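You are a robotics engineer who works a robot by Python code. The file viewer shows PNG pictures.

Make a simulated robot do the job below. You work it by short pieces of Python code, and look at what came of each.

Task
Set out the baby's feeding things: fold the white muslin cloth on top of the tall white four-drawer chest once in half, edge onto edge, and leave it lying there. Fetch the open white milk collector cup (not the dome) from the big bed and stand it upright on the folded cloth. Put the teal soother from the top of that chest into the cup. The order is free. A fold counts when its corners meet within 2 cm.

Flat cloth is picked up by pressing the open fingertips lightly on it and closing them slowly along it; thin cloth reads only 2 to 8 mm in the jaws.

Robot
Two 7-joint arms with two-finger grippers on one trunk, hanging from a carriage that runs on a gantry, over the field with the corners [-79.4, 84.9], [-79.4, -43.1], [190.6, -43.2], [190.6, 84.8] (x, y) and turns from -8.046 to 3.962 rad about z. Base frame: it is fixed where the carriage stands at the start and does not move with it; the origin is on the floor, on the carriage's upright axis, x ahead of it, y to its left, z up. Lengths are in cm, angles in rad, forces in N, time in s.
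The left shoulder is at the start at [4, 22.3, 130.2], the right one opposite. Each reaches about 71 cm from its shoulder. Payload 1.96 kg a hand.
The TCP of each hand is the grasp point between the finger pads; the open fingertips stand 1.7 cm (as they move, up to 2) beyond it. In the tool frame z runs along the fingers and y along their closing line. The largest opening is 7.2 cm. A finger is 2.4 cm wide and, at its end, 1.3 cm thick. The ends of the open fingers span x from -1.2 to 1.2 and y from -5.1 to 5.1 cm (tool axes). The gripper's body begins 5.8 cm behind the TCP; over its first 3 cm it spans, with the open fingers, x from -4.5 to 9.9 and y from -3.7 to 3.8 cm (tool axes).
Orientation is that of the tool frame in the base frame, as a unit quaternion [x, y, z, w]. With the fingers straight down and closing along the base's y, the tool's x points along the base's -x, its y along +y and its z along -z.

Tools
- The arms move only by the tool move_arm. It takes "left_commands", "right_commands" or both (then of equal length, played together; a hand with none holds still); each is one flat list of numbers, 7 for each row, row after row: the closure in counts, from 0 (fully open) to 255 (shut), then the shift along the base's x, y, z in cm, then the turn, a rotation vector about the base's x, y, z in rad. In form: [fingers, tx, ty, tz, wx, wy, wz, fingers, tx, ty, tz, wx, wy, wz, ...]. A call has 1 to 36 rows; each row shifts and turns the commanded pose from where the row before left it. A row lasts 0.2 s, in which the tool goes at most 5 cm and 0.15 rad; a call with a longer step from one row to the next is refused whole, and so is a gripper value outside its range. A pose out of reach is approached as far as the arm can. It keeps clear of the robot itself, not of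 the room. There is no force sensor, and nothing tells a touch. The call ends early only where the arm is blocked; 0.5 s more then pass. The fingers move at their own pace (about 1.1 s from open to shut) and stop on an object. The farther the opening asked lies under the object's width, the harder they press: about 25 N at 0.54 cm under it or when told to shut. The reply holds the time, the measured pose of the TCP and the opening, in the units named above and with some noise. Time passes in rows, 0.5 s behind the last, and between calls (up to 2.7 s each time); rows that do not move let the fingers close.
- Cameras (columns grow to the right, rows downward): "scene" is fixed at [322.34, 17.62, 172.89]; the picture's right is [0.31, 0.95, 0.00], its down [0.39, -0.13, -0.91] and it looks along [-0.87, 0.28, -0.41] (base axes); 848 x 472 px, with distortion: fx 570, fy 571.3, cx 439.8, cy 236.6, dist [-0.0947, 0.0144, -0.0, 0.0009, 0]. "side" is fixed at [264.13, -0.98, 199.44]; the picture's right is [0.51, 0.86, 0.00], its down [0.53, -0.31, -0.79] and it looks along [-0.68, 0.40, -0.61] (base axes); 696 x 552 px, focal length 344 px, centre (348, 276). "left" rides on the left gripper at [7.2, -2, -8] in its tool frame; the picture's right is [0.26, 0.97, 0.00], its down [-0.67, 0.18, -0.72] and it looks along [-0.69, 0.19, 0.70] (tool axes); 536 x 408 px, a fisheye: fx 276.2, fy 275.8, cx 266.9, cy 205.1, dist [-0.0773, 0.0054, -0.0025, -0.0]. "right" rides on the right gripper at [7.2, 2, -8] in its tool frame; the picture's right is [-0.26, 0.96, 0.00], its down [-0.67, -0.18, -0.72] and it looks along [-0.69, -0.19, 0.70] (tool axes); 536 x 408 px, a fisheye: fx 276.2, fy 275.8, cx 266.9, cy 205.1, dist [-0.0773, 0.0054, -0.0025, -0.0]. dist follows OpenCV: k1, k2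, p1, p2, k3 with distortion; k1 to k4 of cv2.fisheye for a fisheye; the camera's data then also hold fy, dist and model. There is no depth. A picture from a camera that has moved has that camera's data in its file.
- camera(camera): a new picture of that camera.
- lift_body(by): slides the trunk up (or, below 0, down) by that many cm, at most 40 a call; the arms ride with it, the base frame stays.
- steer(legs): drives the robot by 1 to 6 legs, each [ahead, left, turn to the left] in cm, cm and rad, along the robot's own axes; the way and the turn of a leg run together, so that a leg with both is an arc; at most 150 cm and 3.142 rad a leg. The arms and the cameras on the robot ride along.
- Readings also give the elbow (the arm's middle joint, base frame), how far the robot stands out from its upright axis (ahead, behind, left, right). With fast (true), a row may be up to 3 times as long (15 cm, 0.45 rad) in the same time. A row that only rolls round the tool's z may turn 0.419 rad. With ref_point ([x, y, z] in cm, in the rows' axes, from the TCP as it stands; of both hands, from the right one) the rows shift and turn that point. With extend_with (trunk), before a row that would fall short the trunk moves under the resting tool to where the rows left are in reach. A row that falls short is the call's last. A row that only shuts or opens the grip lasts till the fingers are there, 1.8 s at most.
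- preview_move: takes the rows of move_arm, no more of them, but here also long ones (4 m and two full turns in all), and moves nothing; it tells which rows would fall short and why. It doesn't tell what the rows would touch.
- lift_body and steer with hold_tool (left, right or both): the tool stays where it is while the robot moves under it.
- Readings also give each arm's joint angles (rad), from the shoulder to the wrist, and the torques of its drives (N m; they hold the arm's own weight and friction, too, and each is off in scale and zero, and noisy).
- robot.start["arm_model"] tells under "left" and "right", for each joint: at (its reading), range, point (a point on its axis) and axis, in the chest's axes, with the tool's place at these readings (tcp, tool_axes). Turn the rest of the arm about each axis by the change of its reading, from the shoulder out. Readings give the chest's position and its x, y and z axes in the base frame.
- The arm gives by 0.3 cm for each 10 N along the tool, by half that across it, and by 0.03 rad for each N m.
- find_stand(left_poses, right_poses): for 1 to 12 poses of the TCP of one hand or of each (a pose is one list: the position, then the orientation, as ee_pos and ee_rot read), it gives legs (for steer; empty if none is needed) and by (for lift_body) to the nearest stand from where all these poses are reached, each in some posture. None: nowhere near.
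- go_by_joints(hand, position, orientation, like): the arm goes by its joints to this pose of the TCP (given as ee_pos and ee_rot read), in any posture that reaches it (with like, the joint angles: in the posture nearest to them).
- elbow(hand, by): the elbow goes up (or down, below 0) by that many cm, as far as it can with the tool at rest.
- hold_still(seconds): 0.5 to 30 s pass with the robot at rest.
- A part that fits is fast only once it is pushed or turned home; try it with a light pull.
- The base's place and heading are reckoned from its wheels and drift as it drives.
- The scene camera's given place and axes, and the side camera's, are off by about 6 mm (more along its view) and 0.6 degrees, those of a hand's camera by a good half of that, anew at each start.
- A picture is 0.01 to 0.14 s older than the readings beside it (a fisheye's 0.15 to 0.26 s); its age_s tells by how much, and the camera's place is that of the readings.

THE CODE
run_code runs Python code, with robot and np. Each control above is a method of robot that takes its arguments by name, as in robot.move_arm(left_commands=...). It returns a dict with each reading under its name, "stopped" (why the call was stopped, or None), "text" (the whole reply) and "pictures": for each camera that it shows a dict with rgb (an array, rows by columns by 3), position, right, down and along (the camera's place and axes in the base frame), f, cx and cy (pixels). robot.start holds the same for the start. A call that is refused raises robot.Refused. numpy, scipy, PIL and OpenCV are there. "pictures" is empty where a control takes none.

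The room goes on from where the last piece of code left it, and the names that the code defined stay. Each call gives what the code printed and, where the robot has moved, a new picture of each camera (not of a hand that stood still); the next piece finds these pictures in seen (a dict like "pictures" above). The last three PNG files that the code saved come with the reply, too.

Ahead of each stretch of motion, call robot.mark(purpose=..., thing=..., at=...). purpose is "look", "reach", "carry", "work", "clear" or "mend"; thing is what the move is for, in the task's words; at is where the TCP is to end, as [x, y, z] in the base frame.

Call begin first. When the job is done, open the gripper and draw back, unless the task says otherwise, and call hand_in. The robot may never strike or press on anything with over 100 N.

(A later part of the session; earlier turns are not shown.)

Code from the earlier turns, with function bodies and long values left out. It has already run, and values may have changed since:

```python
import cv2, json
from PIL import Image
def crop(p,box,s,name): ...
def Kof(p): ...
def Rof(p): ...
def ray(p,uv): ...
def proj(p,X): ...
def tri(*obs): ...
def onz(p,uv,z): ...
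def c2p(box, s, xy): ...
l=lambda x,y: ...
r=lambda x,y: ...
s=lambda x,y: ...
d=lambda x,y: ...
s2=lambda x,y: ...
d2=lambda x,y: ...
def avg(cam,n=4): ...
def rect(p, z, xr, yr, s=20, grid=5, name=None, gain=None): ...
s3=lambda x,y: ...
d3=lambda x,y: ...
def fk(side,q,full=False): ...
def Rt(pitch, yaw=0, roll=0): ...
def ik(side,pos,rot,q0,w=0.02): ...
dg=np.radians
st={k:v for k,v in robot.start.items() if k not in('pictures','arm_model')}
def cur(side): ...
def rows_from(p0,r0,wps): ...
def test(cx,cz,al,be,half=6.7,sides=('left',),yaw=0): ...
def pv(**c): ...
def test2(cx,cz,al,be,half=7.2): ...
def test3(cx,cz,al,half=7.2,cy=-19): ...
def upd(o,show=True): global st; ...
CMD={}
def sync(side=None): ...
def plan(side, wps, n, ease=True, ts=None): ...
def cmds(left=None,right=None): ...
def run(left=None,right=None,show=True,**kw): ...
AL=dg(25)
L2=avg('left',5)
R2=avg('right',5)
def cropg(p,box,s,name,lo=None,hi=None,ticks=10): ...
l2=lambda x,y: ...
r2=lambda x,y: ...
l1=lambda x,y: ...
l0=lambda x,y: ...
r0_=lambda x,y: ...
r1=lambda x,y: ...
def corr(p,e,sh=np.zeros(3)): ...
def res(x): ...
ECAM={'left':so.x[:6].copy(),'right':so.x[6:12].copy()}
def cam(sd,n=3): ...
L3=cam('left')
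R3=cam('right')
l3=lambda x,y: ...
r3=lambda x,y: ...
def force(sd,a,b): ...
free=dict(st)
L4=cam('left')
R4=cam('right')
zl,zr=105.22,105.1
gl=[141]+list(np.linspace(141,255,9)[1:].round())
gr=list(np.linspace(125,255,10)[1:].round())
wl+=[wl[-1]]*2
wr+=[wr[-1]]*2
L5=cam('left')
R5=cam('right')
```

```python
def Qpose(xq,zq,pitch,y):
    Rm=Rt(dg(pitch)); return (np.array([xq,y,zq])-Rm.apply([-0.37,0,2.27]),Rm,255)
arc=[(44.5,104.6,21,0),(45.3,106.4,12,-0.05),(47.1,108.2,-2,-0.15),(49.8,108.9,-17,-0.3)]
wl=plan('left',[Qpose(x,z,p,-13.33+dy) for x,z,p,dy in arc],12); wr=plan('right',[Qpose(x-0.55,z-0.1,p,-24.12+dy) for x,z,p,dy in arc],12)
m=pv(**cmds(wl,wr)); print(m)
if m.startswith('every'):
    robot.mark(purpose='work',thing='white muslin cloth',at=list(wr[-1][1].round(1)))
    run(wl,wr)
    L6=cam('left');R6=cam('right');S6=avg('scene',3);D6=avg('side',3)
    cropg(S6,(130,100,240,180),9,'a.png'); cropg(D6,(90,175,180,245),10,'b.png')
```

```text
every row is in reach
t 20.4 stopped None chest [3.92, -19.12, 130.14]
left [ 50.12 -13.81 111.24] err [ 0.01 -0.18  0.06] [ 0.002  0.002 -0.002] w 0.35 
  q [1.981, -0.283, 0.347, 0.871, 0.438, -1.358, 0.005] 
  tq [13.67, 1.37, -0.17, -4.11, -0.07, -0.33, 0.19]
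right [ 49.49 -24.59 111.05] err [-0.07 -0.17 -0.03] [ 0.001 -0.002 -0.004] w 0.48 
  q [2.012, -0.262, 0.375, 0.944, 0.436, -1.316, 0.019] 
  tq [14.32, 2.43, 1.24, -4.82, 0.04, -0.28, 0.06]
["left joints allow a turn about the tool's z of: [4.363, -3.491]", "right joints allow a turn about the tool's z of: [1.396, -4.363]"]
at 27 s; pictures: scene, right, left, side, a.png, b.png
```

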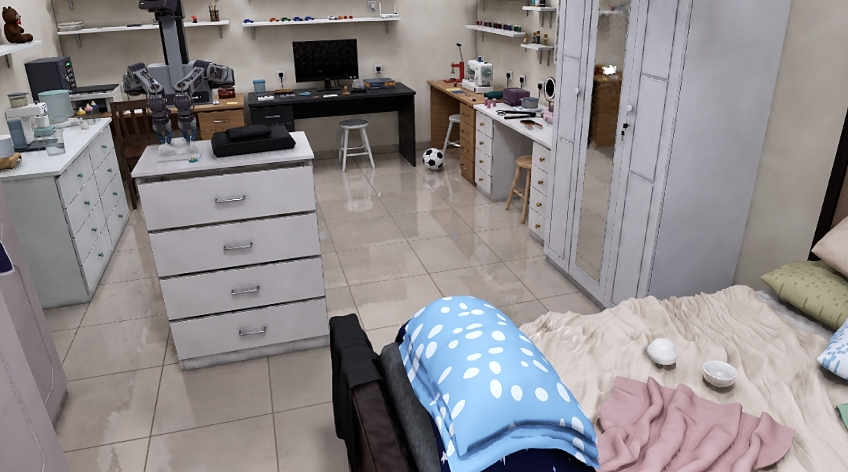

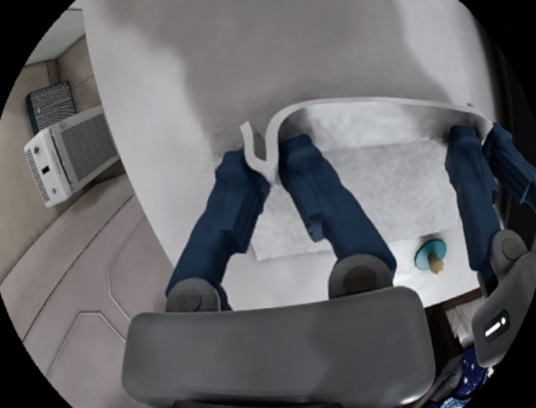

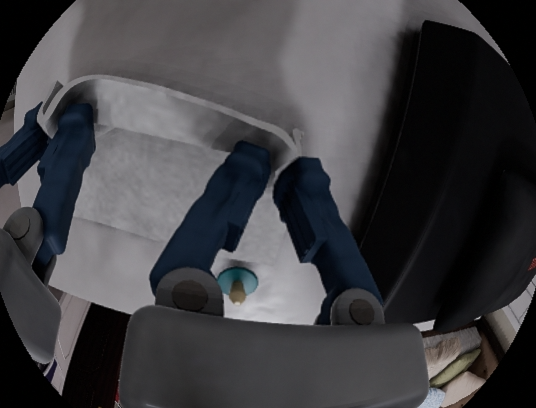

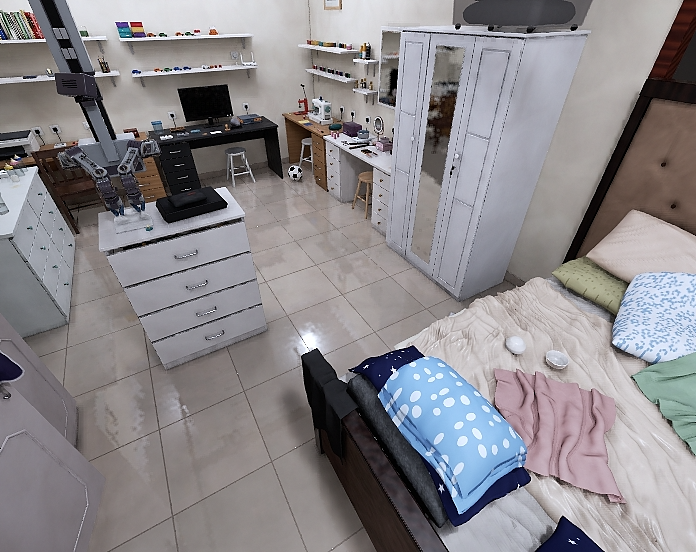

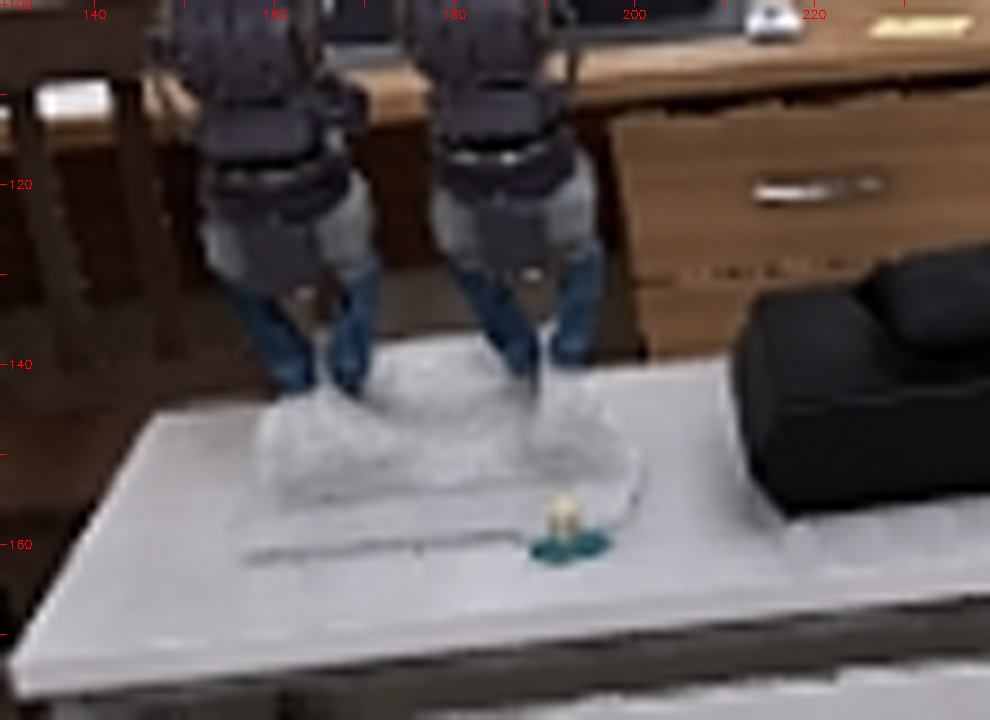

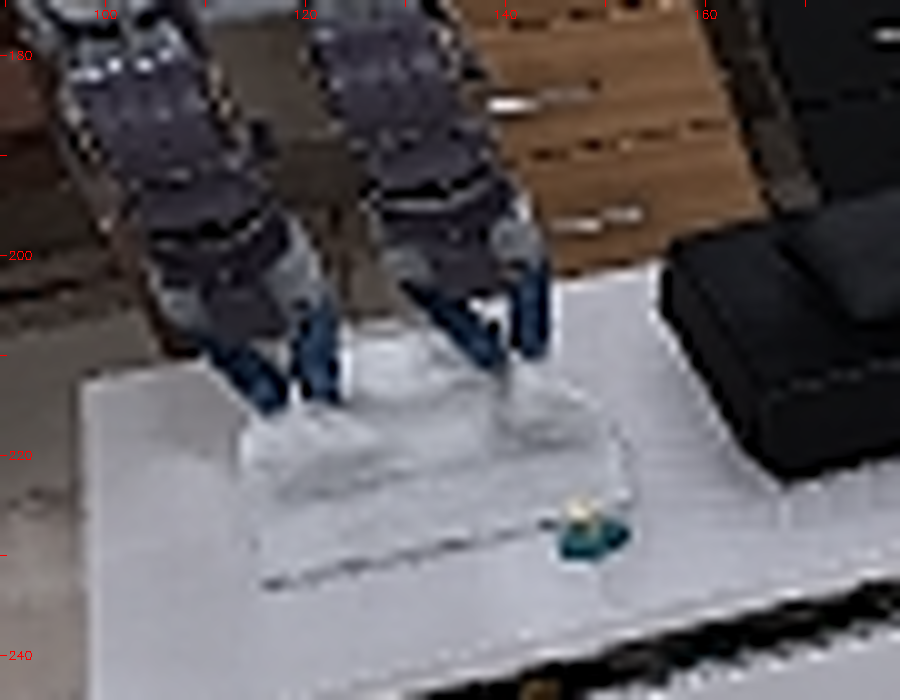

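```python
a=rect(L6,103.5,(40,70),(-35,-2),22,gain=(40,200)); b=rect(R6,103.5,(40,70),(-35,-2),22,gain=(60,230))
Image.fromarray(np.hstack([a,b])).save('a.png')
cropg(L6,(20,60,350,320),4,'b.png',10,200); cropg(R6,(200,70,530,330),4,'c.png',10,220)
arc2=[(49.8,108.9,-17),(53.3,107.9,-36),(56.2,105.2,-55)]
for cx in (18,21,24,27):
    q=np.array(st['left_joint angles']); out=[]
    for x,z,p in arc2:
        P,Rm,_=Qpose(x,z,p,-13.8); q,e,m=ik('left',P-np.array([cx,-19.1,130.15]),Rm,q); out.append('%.1f/%.2f'%(e,m))
    q,e,m=ik('left',P+[3,1.5,5]-np.array([cx,-19.1,130.15]),Rt(dg(-42)),q); out.append('%.1f/%.2f'%(e,m))
    print(cx,out,q.round(2),P.round(1))
```

```text
18 ['0.0/0.41', '0.0/0.22', '1.0/0.00', '0.0/0.09'] [ 1.72 -0.21  0.3   0.52 -0.1  -1.91  0.46] [ 57.8 -13.8 106.8]
21 ['0.0/0.45', '0.0/0.29', '0.0/0.16', '0.0/0.25'] [ 1.91 -0.15  0.33  0.92 -0.24 -1.71  0.6 ] [ 57.8 -13.8 106.8]
24 ['0.0/0.46', '0.0/0.35', '0.0/0.22', '0.0/0.26'] [ 2.05 -0.14  0.36  1.19 -0.06 -1.56  0.45] [ 57.8 -13.8 106.8]
27 ['0.0/0.34', '0.0/0.39', '0.0/0.25', '0.0/0.29'] [ 2.13 -0.12  0.47  1.38  0.22 -1.45  0.26] [ 57.8 -13.8 106.8]
at 27 s; pictures: a.png, b.png, c.png
```

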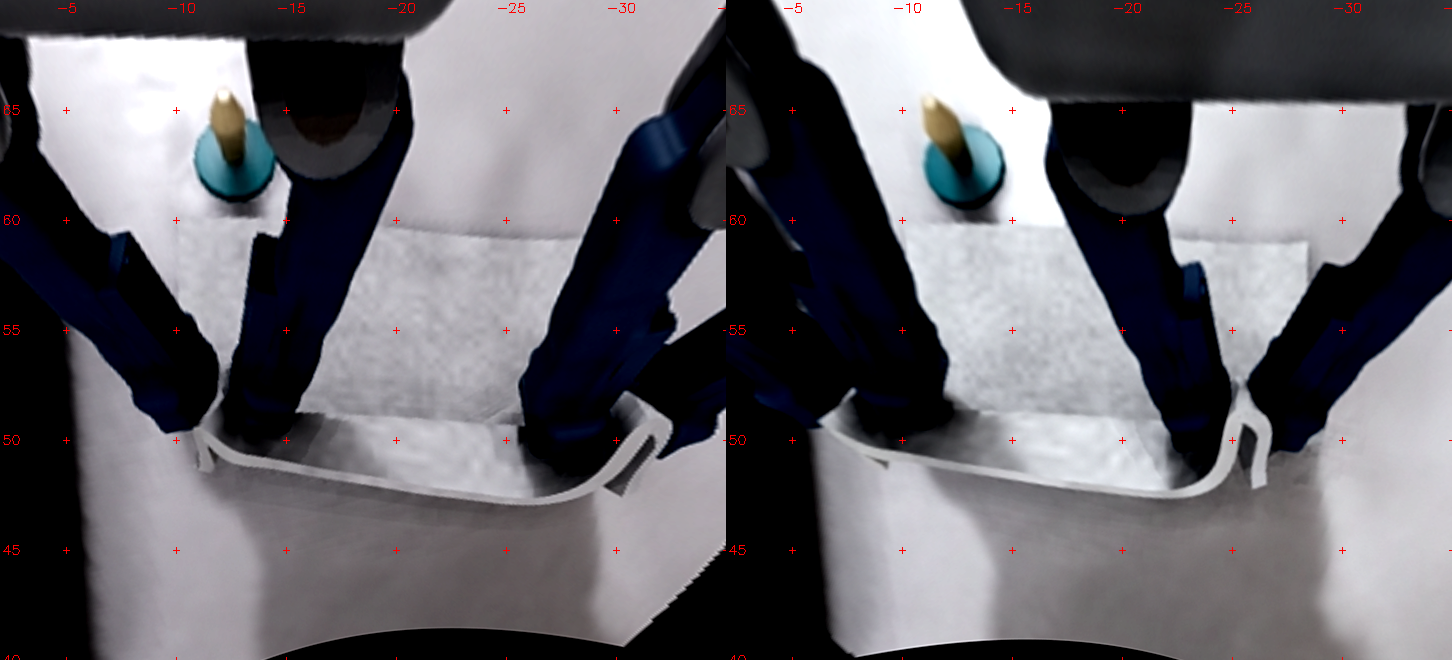

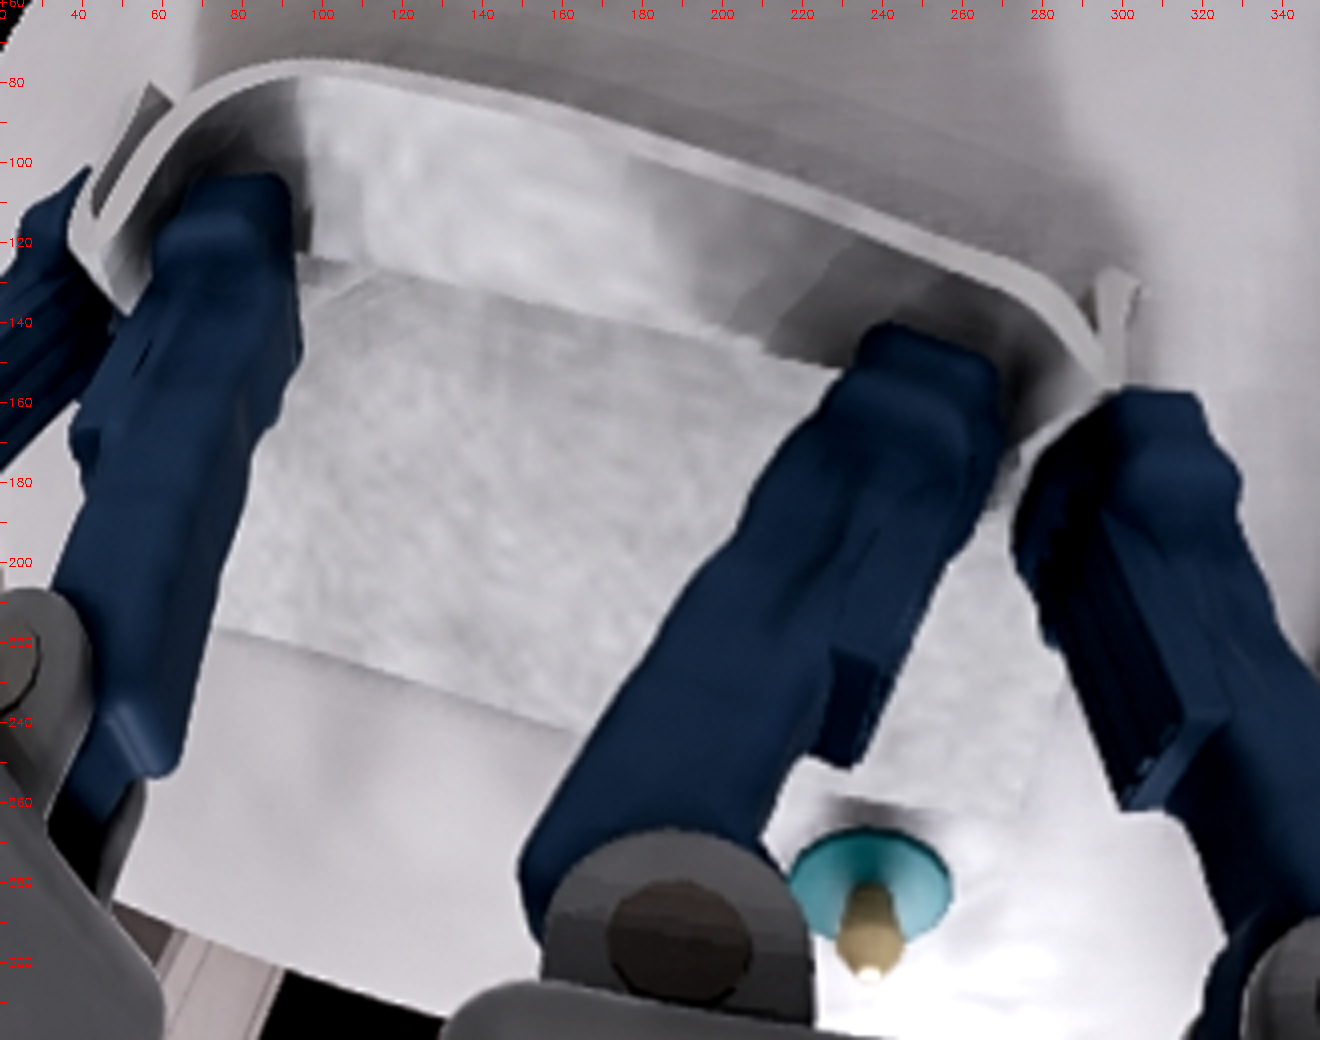

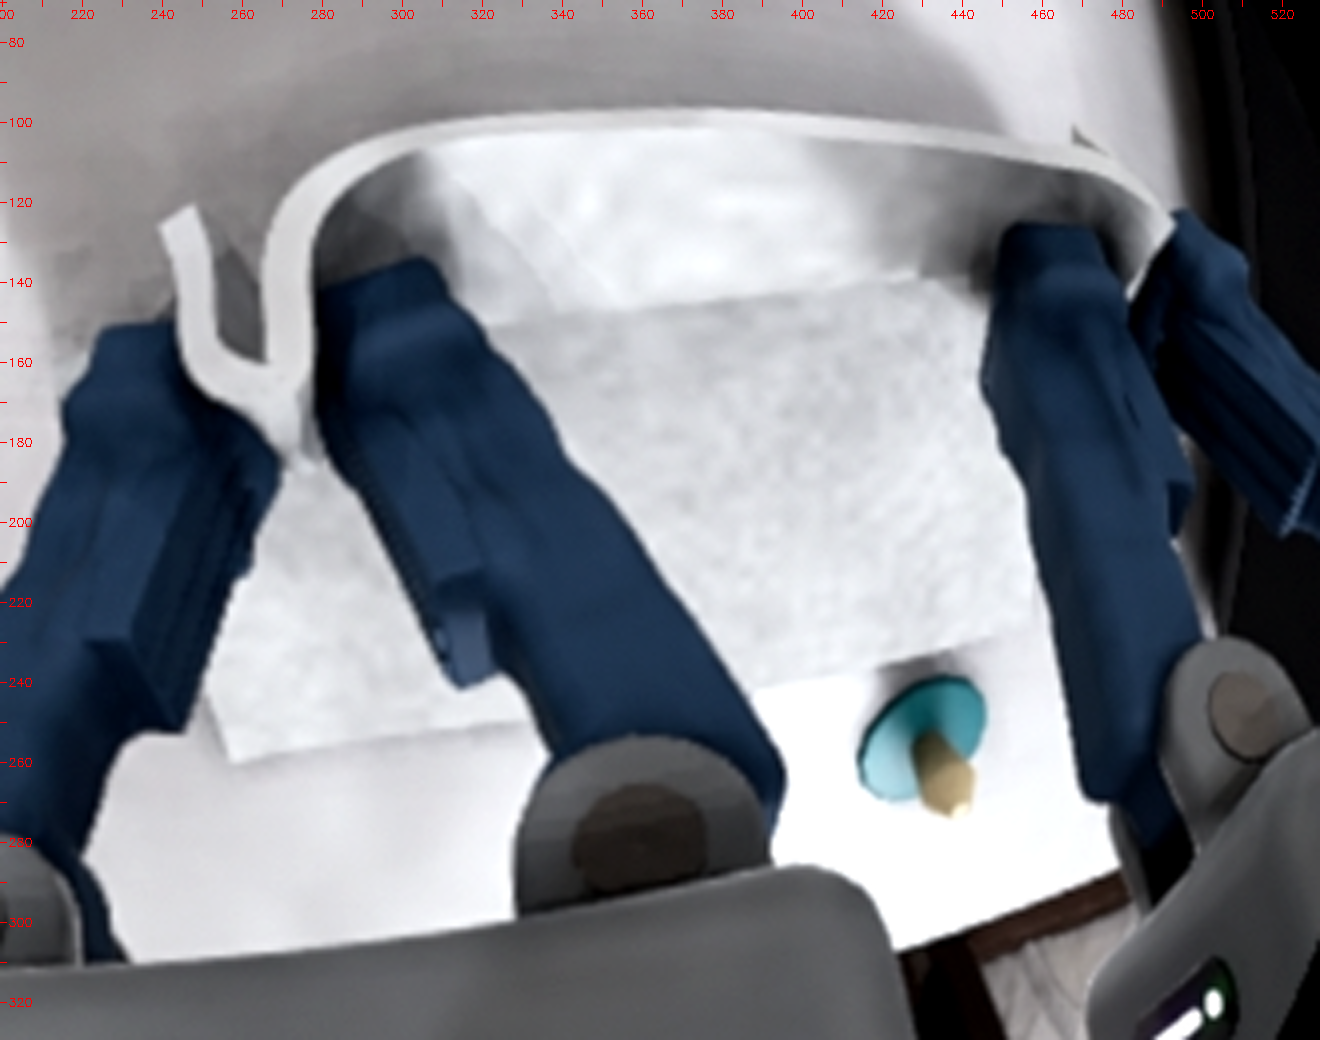

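```python
robot.mark(purpose='work',thing='white muslin cloth',at=[49.5,-24.5,111.1])
o=upd(robot.steer(legs=[[19,0,0]],hold_tool='both'))
L7=cam('left');R7=cam('right')
a=rect(L7,103.5,(40,70),(-35,-2),22,gain=(40,200)); b=rect(R7,103.5,(40,70),(-35,-2),22,gain=(60,230))
Image.fromarray(np.hstack([a,b])).save('a.png')
```

```text
time: 32.2
left_ee_pos: [50.03, -13.78, 111.11]
left_ee_rot: [0.001, 0.989, 0.0, -0.148]
left_gripper_width: 0.35
left_joint angles: [2.332, 0.066, 0.841, 2.005, 0.578, -0.733, 0.346]
left_joint torques: [9.56, 2.34, 2.98, -1.3, -0.19, -0.29, 0.2]
left_elbow: [46.93, 2.76, 147.06]
right_ee_pos: [49.4, -24.6, 111.02]
right_ee_rot: [0.002, 0.989, 0.001, -0.147]
right_gripper_width: 0.48
right_joint angles: [2.346, 0.066, 0.831, 2.037, 0.546, -0.716, 0.374]
right_joint torques: [10.02, 3.43, 3.63, -2.37, -0.09, -0.4, 0.08]
right_elbow: [46.89, -41.02, 147.09]
trunk travel left (down, up): [-62.5, 21.5]
robot x, y, heading: [22.99, -19.47, -0.0]
stands out: [37.4, 9.4, 28.9, 29.0]
chest position: [22.87, -19.09, 130.23]
chest axes: [[1.0, -0.0001, -0.0002], [0.0001, 1.0, 0.0], [0.0002, 0.0, 1.0]]
at 35 s; pictures: scene, side, a.png
```

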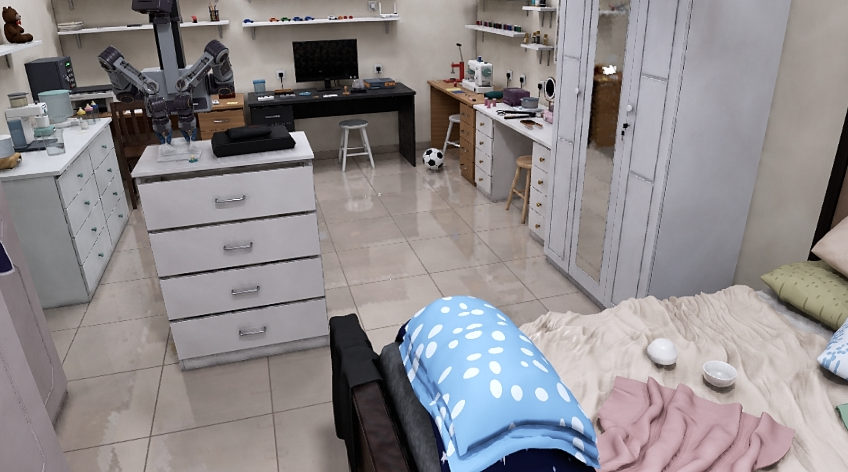

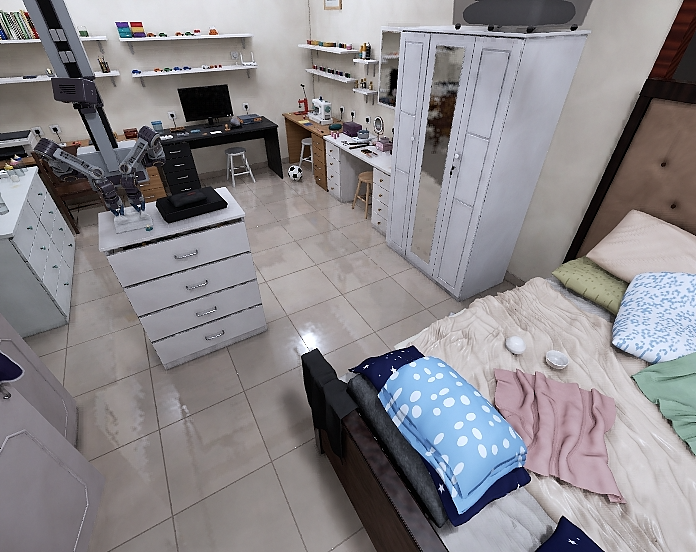

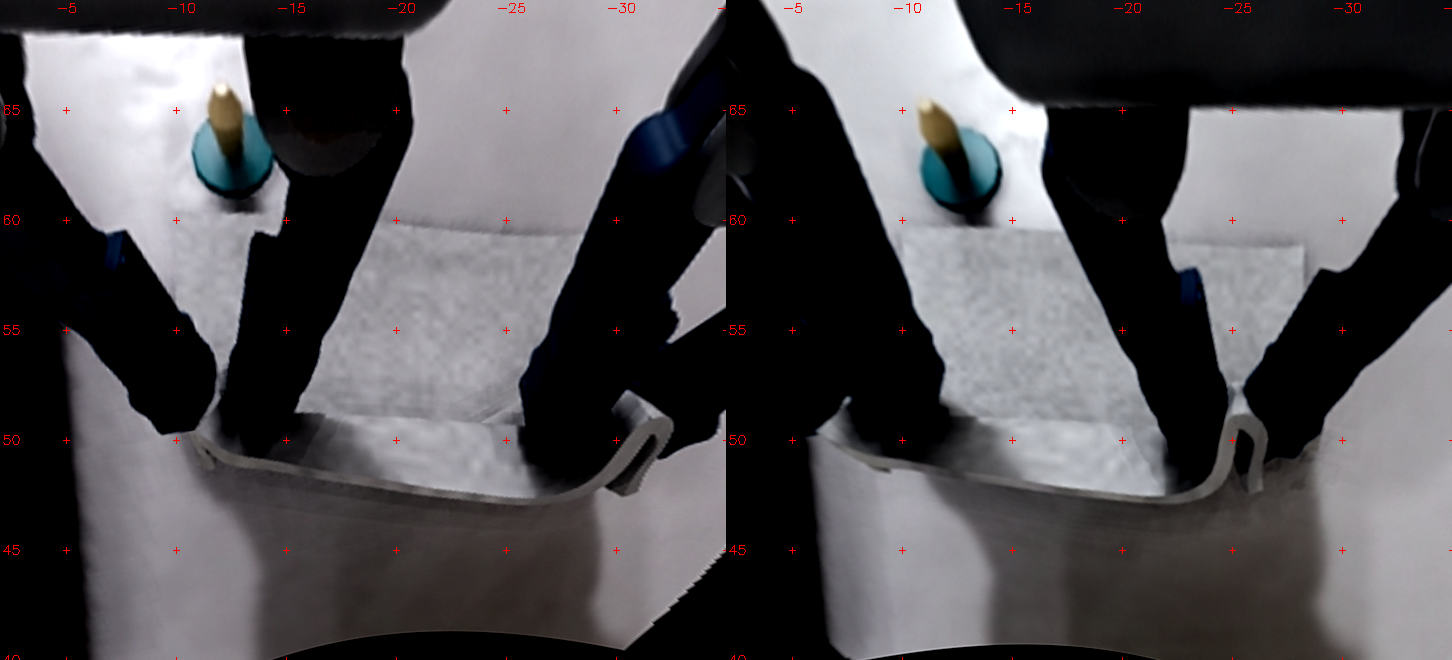

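```python
for sd in ('left','right'): CMD[sd][0]=cur(sd)[0].copy()
yl,yr=CMD['left'][0][1],CMD['right'][0][1]
arc=[(52.9,108.1,-34,-0.1),(54.8,106.8,-47,-0.15),(55.7,105.5,-55,-0.2)]
wl=plan('left',[Qpose(x,z,p,yl+dy) for x,z,p,dy in arc],11); wr=plan('right',[Qpose(x-0.6,z,p,yr+dy) for x,z,p,dy in arc],11)
m=pv(**cmds(wl,wr)); print(m)
if m.startswith('every'):
    robot.mark(purpose='work',thing='white muslin cloth',at=list(wr[-1][1].round(1)))
    run(wl,wr)
    L8=cam('left');R8=cam('right');S8=avg('scene',3);D8=avg('side',3)
    Image.fromarray(np.hstack([cropg(S8,(140,110,220,180),9,None),cropg(D8,(95,180,175,250),9,None)])).save('a.png')
    cropg(L8,(20,40,400,340),3.5,'b.png',10,200); cropg(R8,(150,40,530,340),3.5,'c.png',10,220)
```

```text
every row is in reach
t 41.9 stopped None chest [22.89, -19.08, 130.23]
left [ 57.34 -13.93 107.22] err [-0.01  0.05  0.11] [ 0.003  0.    -0.004] w 0.35 
  q [1.785, -0.257, 0.393, 0.955, 0.401, -1.737, 0.063] 
  tq [13.14, 0.37, 1.11, -2.84, -0.14, -0.75, 0.14]
right [ 56.84 -24.79 107.13] err [0.09 0.01 0.02] [-0.001 -0.002 -0.006] w 0.48 
  q [1.812, -0.225, 0.414, 1.026, 0.394, -1.695, 0.079] 
  tq [13.36, 1.04, 1.92, -3.83, -0.15, -0.99, 0.12]
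["left joints allow a turn about the tool's z of: [4.363, -3.316]", "right joints allow a turn about the tool's z of: [3.491, -4.538]"]
at 48 s; pictures: scene, right, left, side, a.png, b.png, c.png
```

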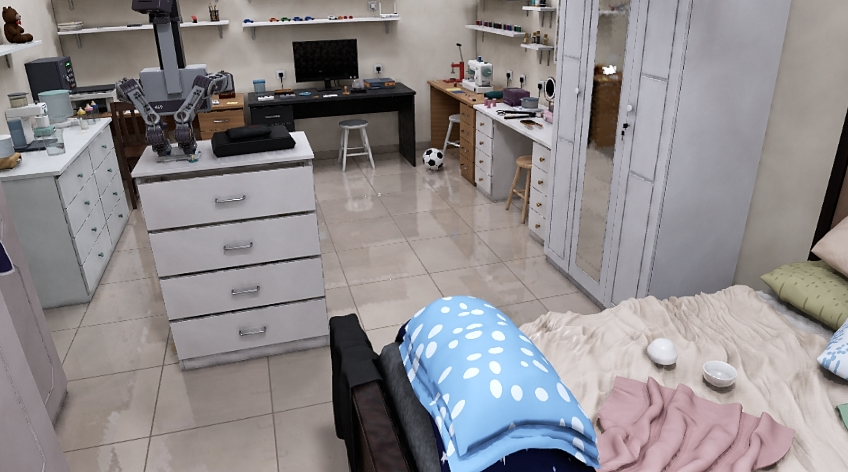

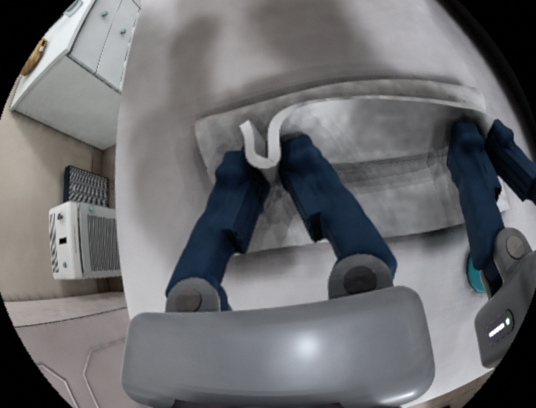

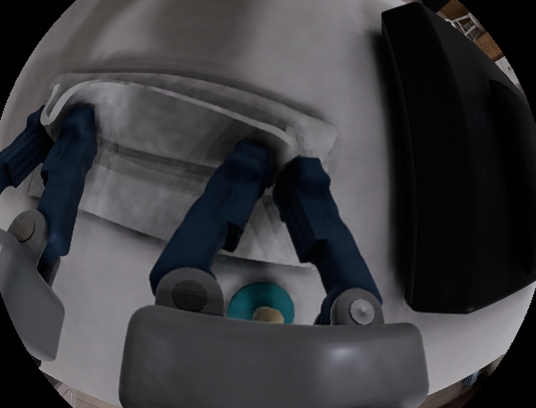

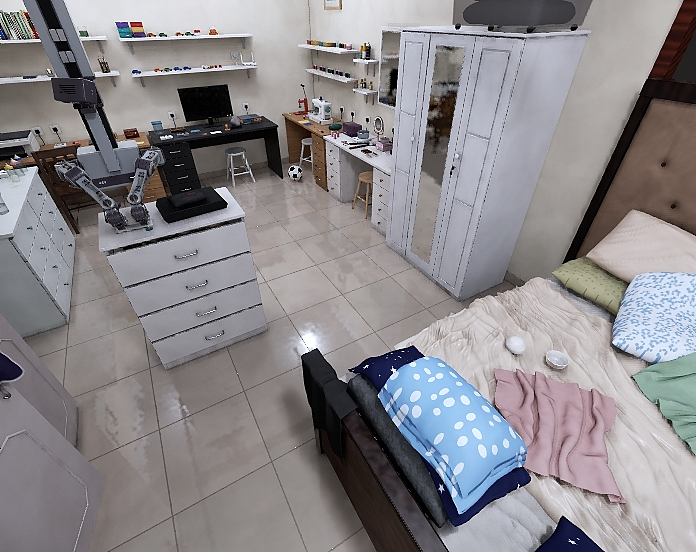

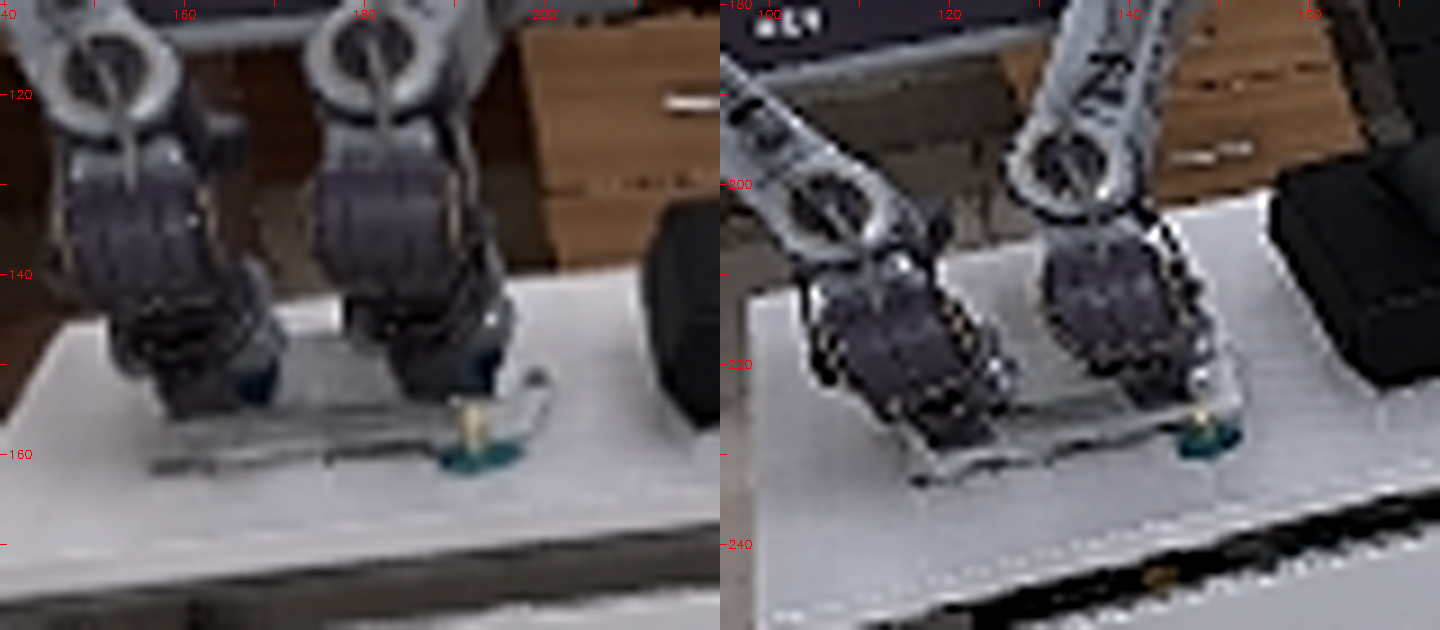

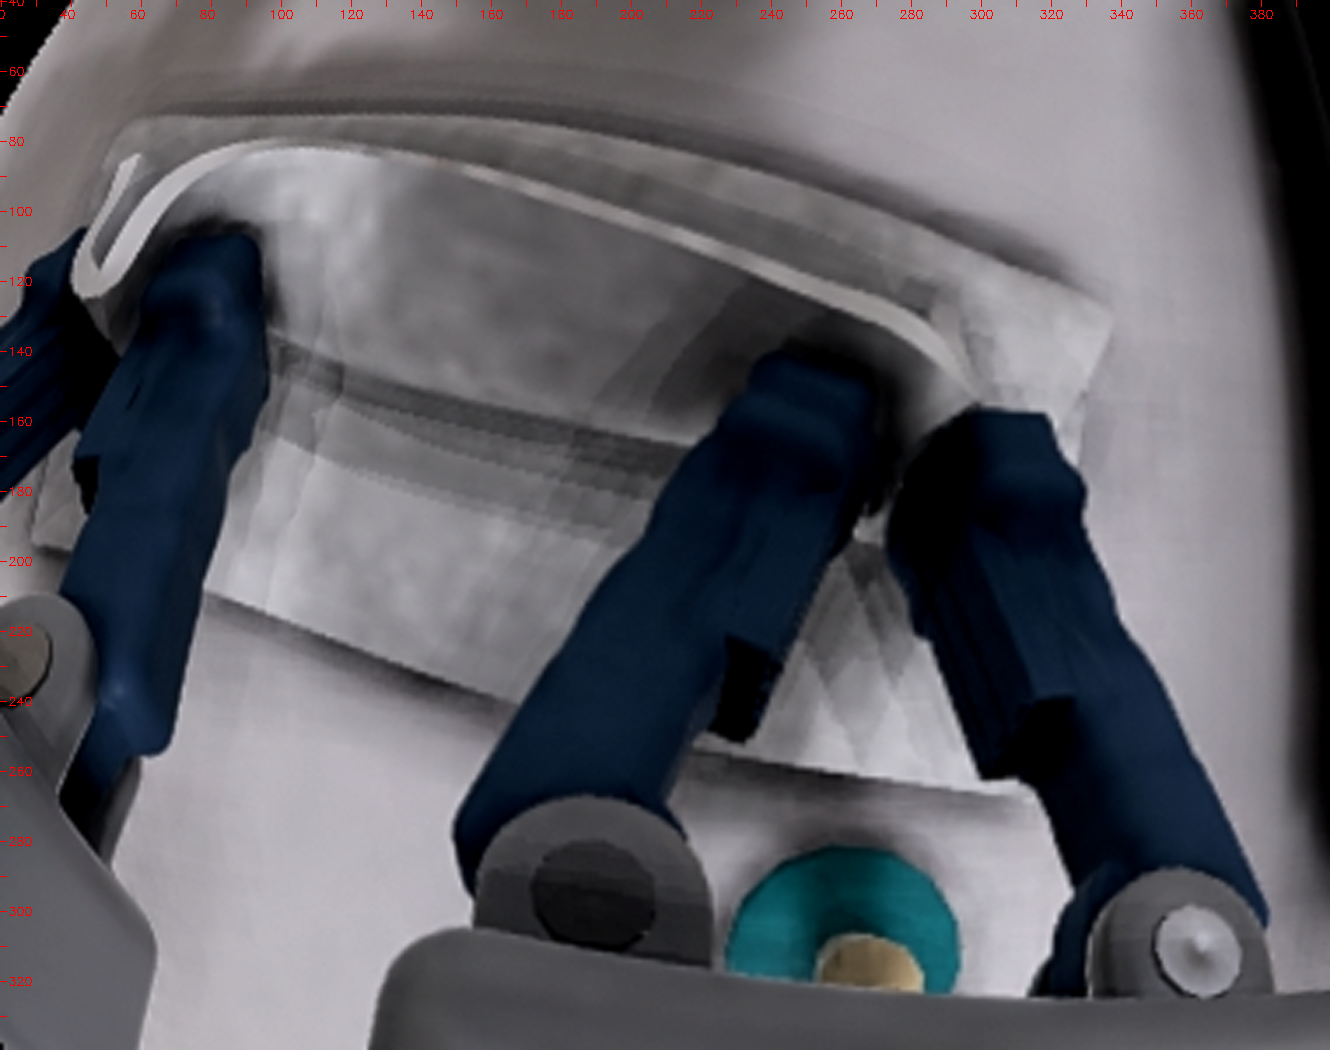

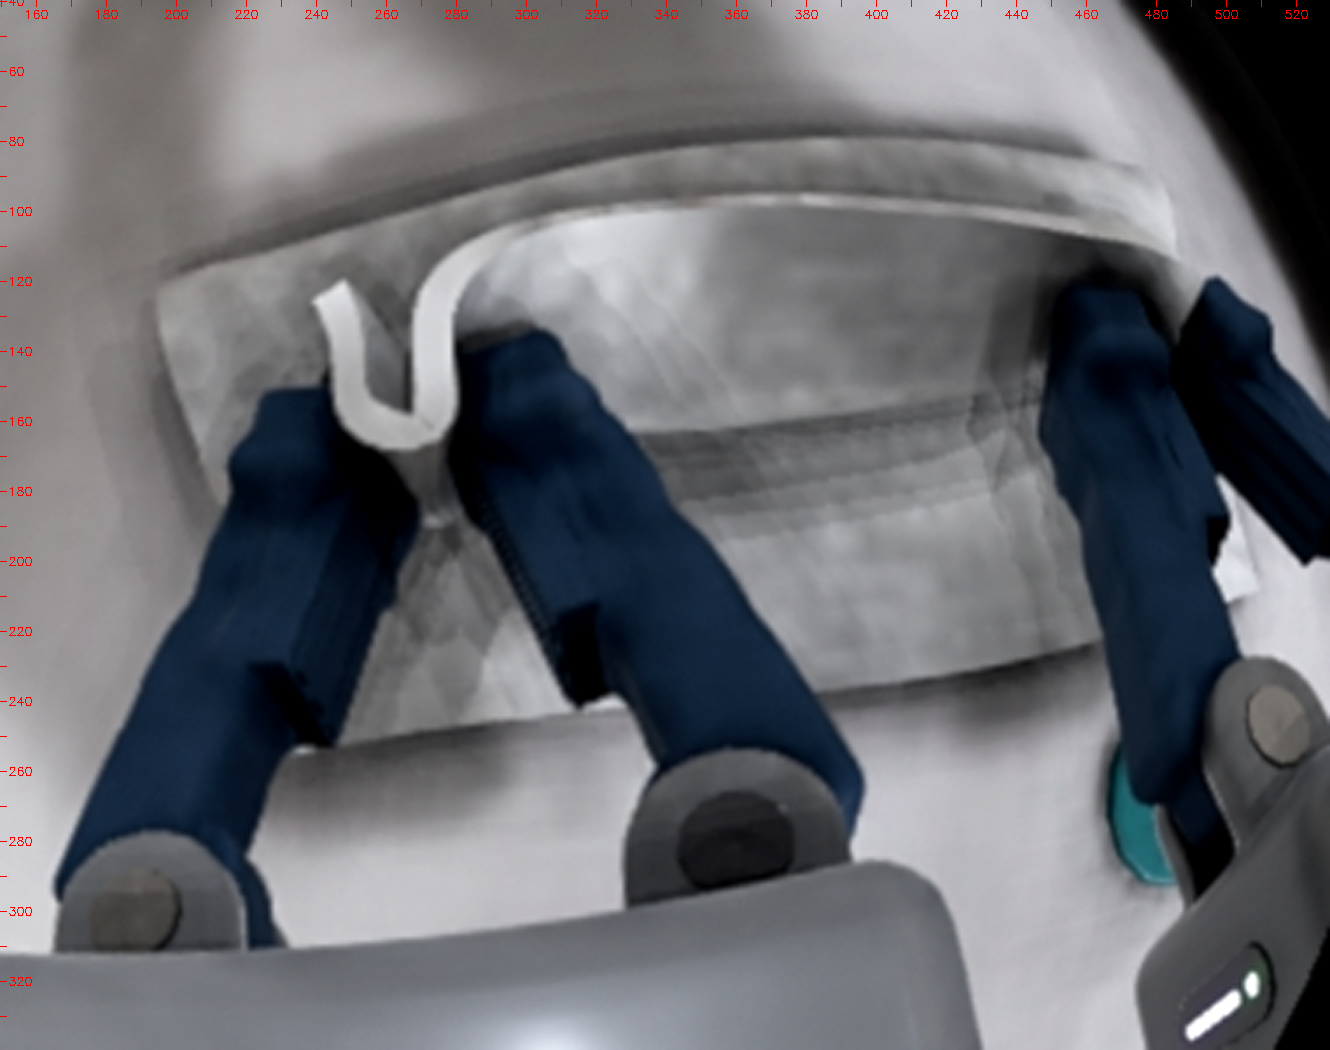

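```python
l8=lambda x,y:c2p((20,40),3.5,(x,y)); r8=lambda x,y:c2p((150,40),3.5,(x,y))
print('fold right end',tri((L8,l8(128,122)),(R8,r8(160,288))))
print('fold left end',tri((L8,l8(1110,308)),(R8,r8(1150,178))))
for z in (103.7,104.1):
    print(z,'fold L',onz(L8,[l8(1100,303),l8(900,225),l8(600,133),l8(300,117),l8(140,118)],z).round(2).tolist())
    print(z,'fold R',onz(R8,[r8(1145,175),r8(900,138),r8(600,163),r8(400,213),r8(165,283)],z).round(2).tolist())
print('far L',onz(L8,[l8(1030,793),l8(750,760),l8(480,692),l8(210,592),l8(33,543)],103.5).round(2).tolist())
print('far R',onz(R8,[r8(1255,592),r8(1090,643),r8(830,692),r8(500,722),r8(340,745)],103.5).round(2).tolist())
print('held corner R',tri((L8,l8(132,156)),(R8,r8(330,291))))
print('pleat top R',tri((L8,l8(92,292)),(R8,r8(400,440))))
a=rect(L8,103.7,(44,68),(-35,-2),22,gain=(40,200)); b=rect(R8,103.7,(44,68),(-35,-2),22,gain=(60,230))
Image.fromarray(np.hstack([a,b])).save('a.png')
```

```text
fold right end (array([ 51.54, -28.27, 105.33]), [[-0.2, 0.8], [-0.2, -1.0]])
fold left end (array([ 51.77,  -9.74, 104.13]), [[-0.5, 1.4], [-0.2, -1.3]])
103.7 fold L [[51.37, -9.71, 103.7], [50.91, -13.49, 103.7], [50.2, -18.93, 103.7], [50.39, -25.04, 103.7], [50.32, -29.57, 103.7]]
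103.7 fold R [[51.58, -9.51, 103.7], [50.58, -15.33, 103.7], [50.33, -20.98, 103.7], [50.48, -24.5, 103.7], [50.55, -28.89, 103.7]]
104.1 fold L [[51.61, -9.89, 104.1], [51.16, -13.56, 104.1], [50.47, -18.85, 104.1], [50.65, -24.78, 104.1], [50.59, -29.18, 104.1]]
104.1 fold R [[51.8, -9.88, 104.1], [50.83, -15.54, 104.1], [50.58, -21.03, 104.1], [50.73, -24.45, 104.1], [50.79, -28.71, 104.1]]
far L [[59.92, -10.02, 103.5], [59.98, -14.47, 103.5], [59.7, -18.61, 103.5], [59.12, -23.64, 103.5], [59.09, -28.3, 103.5]]
far R [[59.87, -10.07, 103.5], [59.82, -14.56, 103.5], [59.53, -19.42, 103.5], [59.02, -24.39, 103.5], [58.98, -26.87, 103.5]]
held corner R (array([ 54.06, -24.84, 108.29]), [[-0.3, 1.0], [-0.2, -1.2]])
pleat top R (array([ 56.09, -24.31, 108.42]), [[0.0, -0.2], [0.0, 0.2]])
at 48 s; pictures: a.png
```

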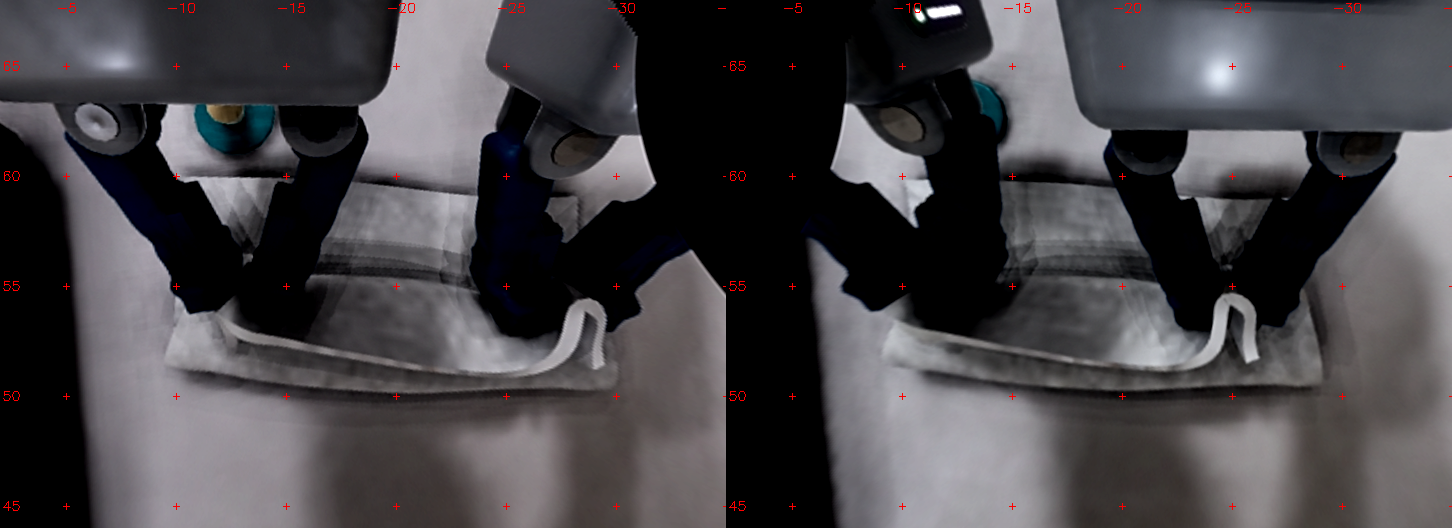

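```python
from scipy.optimize import minimize
N=46; Lc=18.8; ds=Lc/N
def xy(th): return np.r_[0,np.cumsum(np.cos(th))*ds]+59.5, np.r_[0,np.cumsum(np.sin(th))*ds]
I,J=np.triu_indices(N+1,4)
def en(th,Lb,hold):
    x,z=xy(th); dth=np.diff(th); E=0.5*Lb**3*np.sum(dth**2)/ds+np.sum(z)*ds
    g=np.zeros(N); g[1:]+=Lb**3*dth/ds; g[:-1]-=Lb**3*dth/ds
    gx=np.zeros(N+1); gz=np.full(N+1,ds)
    pen=np.minimum(z,0); E+=100*np.sum(pen**2); gz+=200*pen
    top=(np.arange(N+1)>N//2+3); pen=np.minimum(z-0.4,0)*top; E+=100*np.sum(pen**2); gz+=200*pen
    if hold is not None:
        xe,ze,an=hold; E+=50*((x[-1]-xe)**2+(z[-1]-ze)**2)+20*np.sum((th[-6:]-an)**2); gx[-1]+=100*(x[-1]-xe); gz[-1]+=100*(z[-1]-ze); g[-6:]+=40*(th[-6:]-an)
    cx=np.cumsum(gx[::-1])[::-1][1:]; cz=np.cumsum(gz[::-1])[::-1][1:]
    return E,g+ds*(-np.sin(th)*cx+np.cos(th)*cz)
def held(Lb,hold):
    th=np.r_[np.full(21,np.pi),np.linspace(np.pi,0,5),np.zeros(9),np.linspace(0,hold[2],5),np.full(6,hold[2])]
    return minimize(en,th,args=(Lb,hold),jac=True,method='L-BFGS-B',options=dict(maxiter=4000)).x
def release(th,Lb):
    x,z=xy(th); k=24+int(np.argmin(z[27:]))+3 if z[27:].min()<0.5 else 0
    for it in range(60):
        t0=th.copy()
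        def f(t):
            E,g=en(t,Lb,None); x1,z1=xy(t); x0,z0=xy(t0); gx=1.0*(x1-x0); gz=1.0*(z1-z0)
            cx=np.cumsum(gx[::-1])[::-1][1:]; cz=np.cumsum(gz[::-1])[::-1][1:]
            return E+0.5*np.sum((x1-x0)**2+(z1-z0)**2),g+ds*(-np.sin(t)*cx+np.cos(t)*cz)
        th=minimize(f,th,jac=True,method='L-BFGS-B',options=dict(maxiter=150)).x
        if abs(th[-1])<0.35: break
    return th
img=np.full((900,1400,3),255,np.uint8)
for a_,Lb in enumerate((0.6,0.8,1.0,1.3)):
    for b_,hold in enumerate(((54.6,4.8,dg(100)),(53.5,4.5,dg(100)),(53.6,4.0,dg(103)))):
        th=held(Lb,hold); x,z=xy(th); t2=release(th,Lb); x2,z2=xy(t2)
        print(Lb,np.round(hold,1),'fold x %.2f loop top %.2f bulge %.2f'%(x.min()-0.2,z[20:30].max(),x[28:].max()+0.2),'-> edge %.2f ang %.2f'%(x2[-1],t2[-1]))
        for xx,zz,c in ((x,z,(255,0,0)),(x2,z2,(0,0,255))): cv2.polylines(img,[np.c_[(xx-48)*32+b_*460,200+a_*220-zz*32].astype(np.int32)],False,c,2)
Image.fromarray(img).save('a.png')
```

```text
0.6 [54.6  4.8  1.7] fold x 49.70 loop top 0.57 bulge 55.20 -> edge 54.57 ang 3.74
0.6 [53.5  4.5  1.7] fold x 49.06 loop top 0.53 bulge 54.10 -> edge 53.37 ang 3.75
0.6 [53.6  4.   1.8] fold x 48.96 loop top 0.56 bulge 54.33 -> edge 53.41 ang 3.76
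0.8 [54.6  4.8  1.7] fold x 49.69 loop top 0.72 bulge 55.20 -> edge 57.55 ang 0.11
0.8 [53.5  4.5  1.7] fold x 49.12 loop top 0.76 bulge 54.11 -> edge 56.32 ang 0.01
0.8 [53.6  4.   1.8] fold x 49.01 loop top 0.74 bulge 54.33 -> edge 56.33 ang 0.09
1.0 [54.6  4.8  1.7] fold x 49.77 loop top 0.94 bulge 55.20 -> edge 57.62 ang 0.05
1.0 [53.5  4.5  1.7] fold x 49.13 loop top 0.91 bulge 54.10 -> edge 56.31 ang 0.13
1.0 [53.6  4.   1.8] fold x 49.06 loop top 0.93 bulge 54.33 -> edge 56.31 ang 0.32
1.3 [54.6  4.8  1.7] fold x 49.84 loop top 1.14 bulge 55.20 -> edge 57.61 ang 0.05
1.3 [53.5  4.5  1.7] fold x 49.22 loop top 1.15 bulge 54.10 -> edge 56.31 ang 0.32
1.3 [53.6  4.   1.8] fold x 49.15 loop top 1.18 bulge 54.32 -> edge 56.35 ang 0.21
at 48 s; pictures: a.png
```

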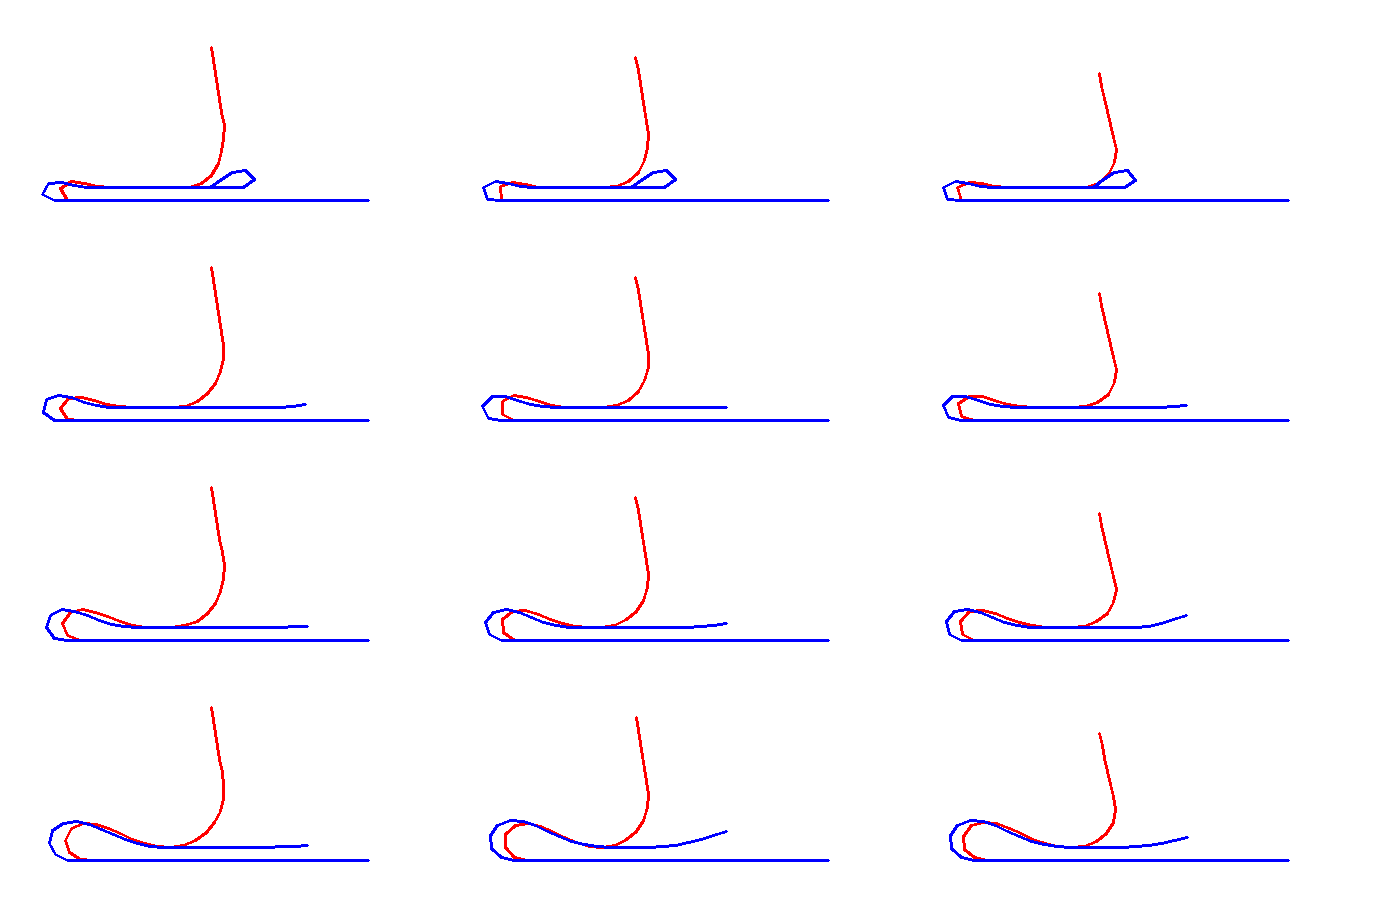

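```python
yl,yr=CMD['left'][0][1],CMD['right'][0][1]
def relpath(sd,dx,y,sg):
    w=plan(sd,[Qpose(56.0+dx,105.0,-63,y)],4)
    return w
wl=relpath('left',0,yl,1); wr=relpath('right',-0.65,yr,-1)
def tail(w,sg):
    p,r_=w[-1][1],w[-1][2]; out=[]
    for i,g in enumerate((232,212,192,172,152,132)):
        out.append((g,p+[0.03*i,sg*0.22*(i+1),0.02*i],r_))
    out.append((132,out[-1][1]+[0.2,0,0.1],r_))
    return out
tl=tail(wl,1); tr=tail(wr,-1)
save={k:list(v) for k,v in CMD.items()}
CMD['left']=[tl[-1][1],tl[-1][2],132]; CMD['right']=[tr[-1][1],tr[-1][2],132]
ul=plan('left',[((60.5,-12.5,107.9),Rt(dg(-50)),132),((62.3,-12.4,110.8),Rt(dg(-35)),132),((62,-12,117),Rt(dg(-22)),132)],10)
ur=plan('right',[((60.0,-26.3,107.9),Rt(dg(-50)),132),((61.8,-26.5,110.8),Rt(dg(-35)),132),((61.5,-27,117),Rt(dg(-22)),132)],10)
CMD.update(save)
print(wl[-1][1],wr[-1][1])
m=pv(**cmds(wl+tl+ul,wr+tr+ur)); print(m)
if m.startswith('every'):
    robot.mark(purpose='work',thing='white muslin cloth',at=list(wr[-1][1].round(1)))
    run(wl+tl,wr+tr)
    L9=cam('left');R9=cam('right')
    cropg(L9,(20,40,400,340),3.5,'b.png',10,200); cropg(R9,(150,40,530,340),3.5,'c.png',10,220)
```

```text
[ 57.85460833 -13.98       106.36023085] [ 57.20460833 -24.8        106.36023085]
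every row is in reach
t 54.9 stopped None chest [22.81, -19.11, 130.07]
left [ 58.13 -12.73 106.65] err [-0.07 -0.07  0.09] [ 0.     0.002 -0.007] w 3.43 
  q [1.628, -0.244, 0.314, 0.728, 0.222, -1.955, 0.178] 
  tq [13.74, -0.74, 0.54, -2.6, -0.19, -0.88, 0.13]
right [ 57.45 -26.16 106.66] err [-0.1  -0.04  0.1 ] [ 0.    -0.003 -0.007] w 3.44 
  q [1.67, -0.236, 0.314, 0.813, 0.302, -1.911, 0.098] 
  tq [14.3, 0.56, 2.14, -3.6, -0.1, -0.89, 0.06]
["left joints allow a turn about the tool's z of: [0.0, -2.967]", "right joints allow a turn about the tool's z of: [3.142, -0.175]"]
at 55 s; pictures: scene, right, left, side, b.png, c.png
```

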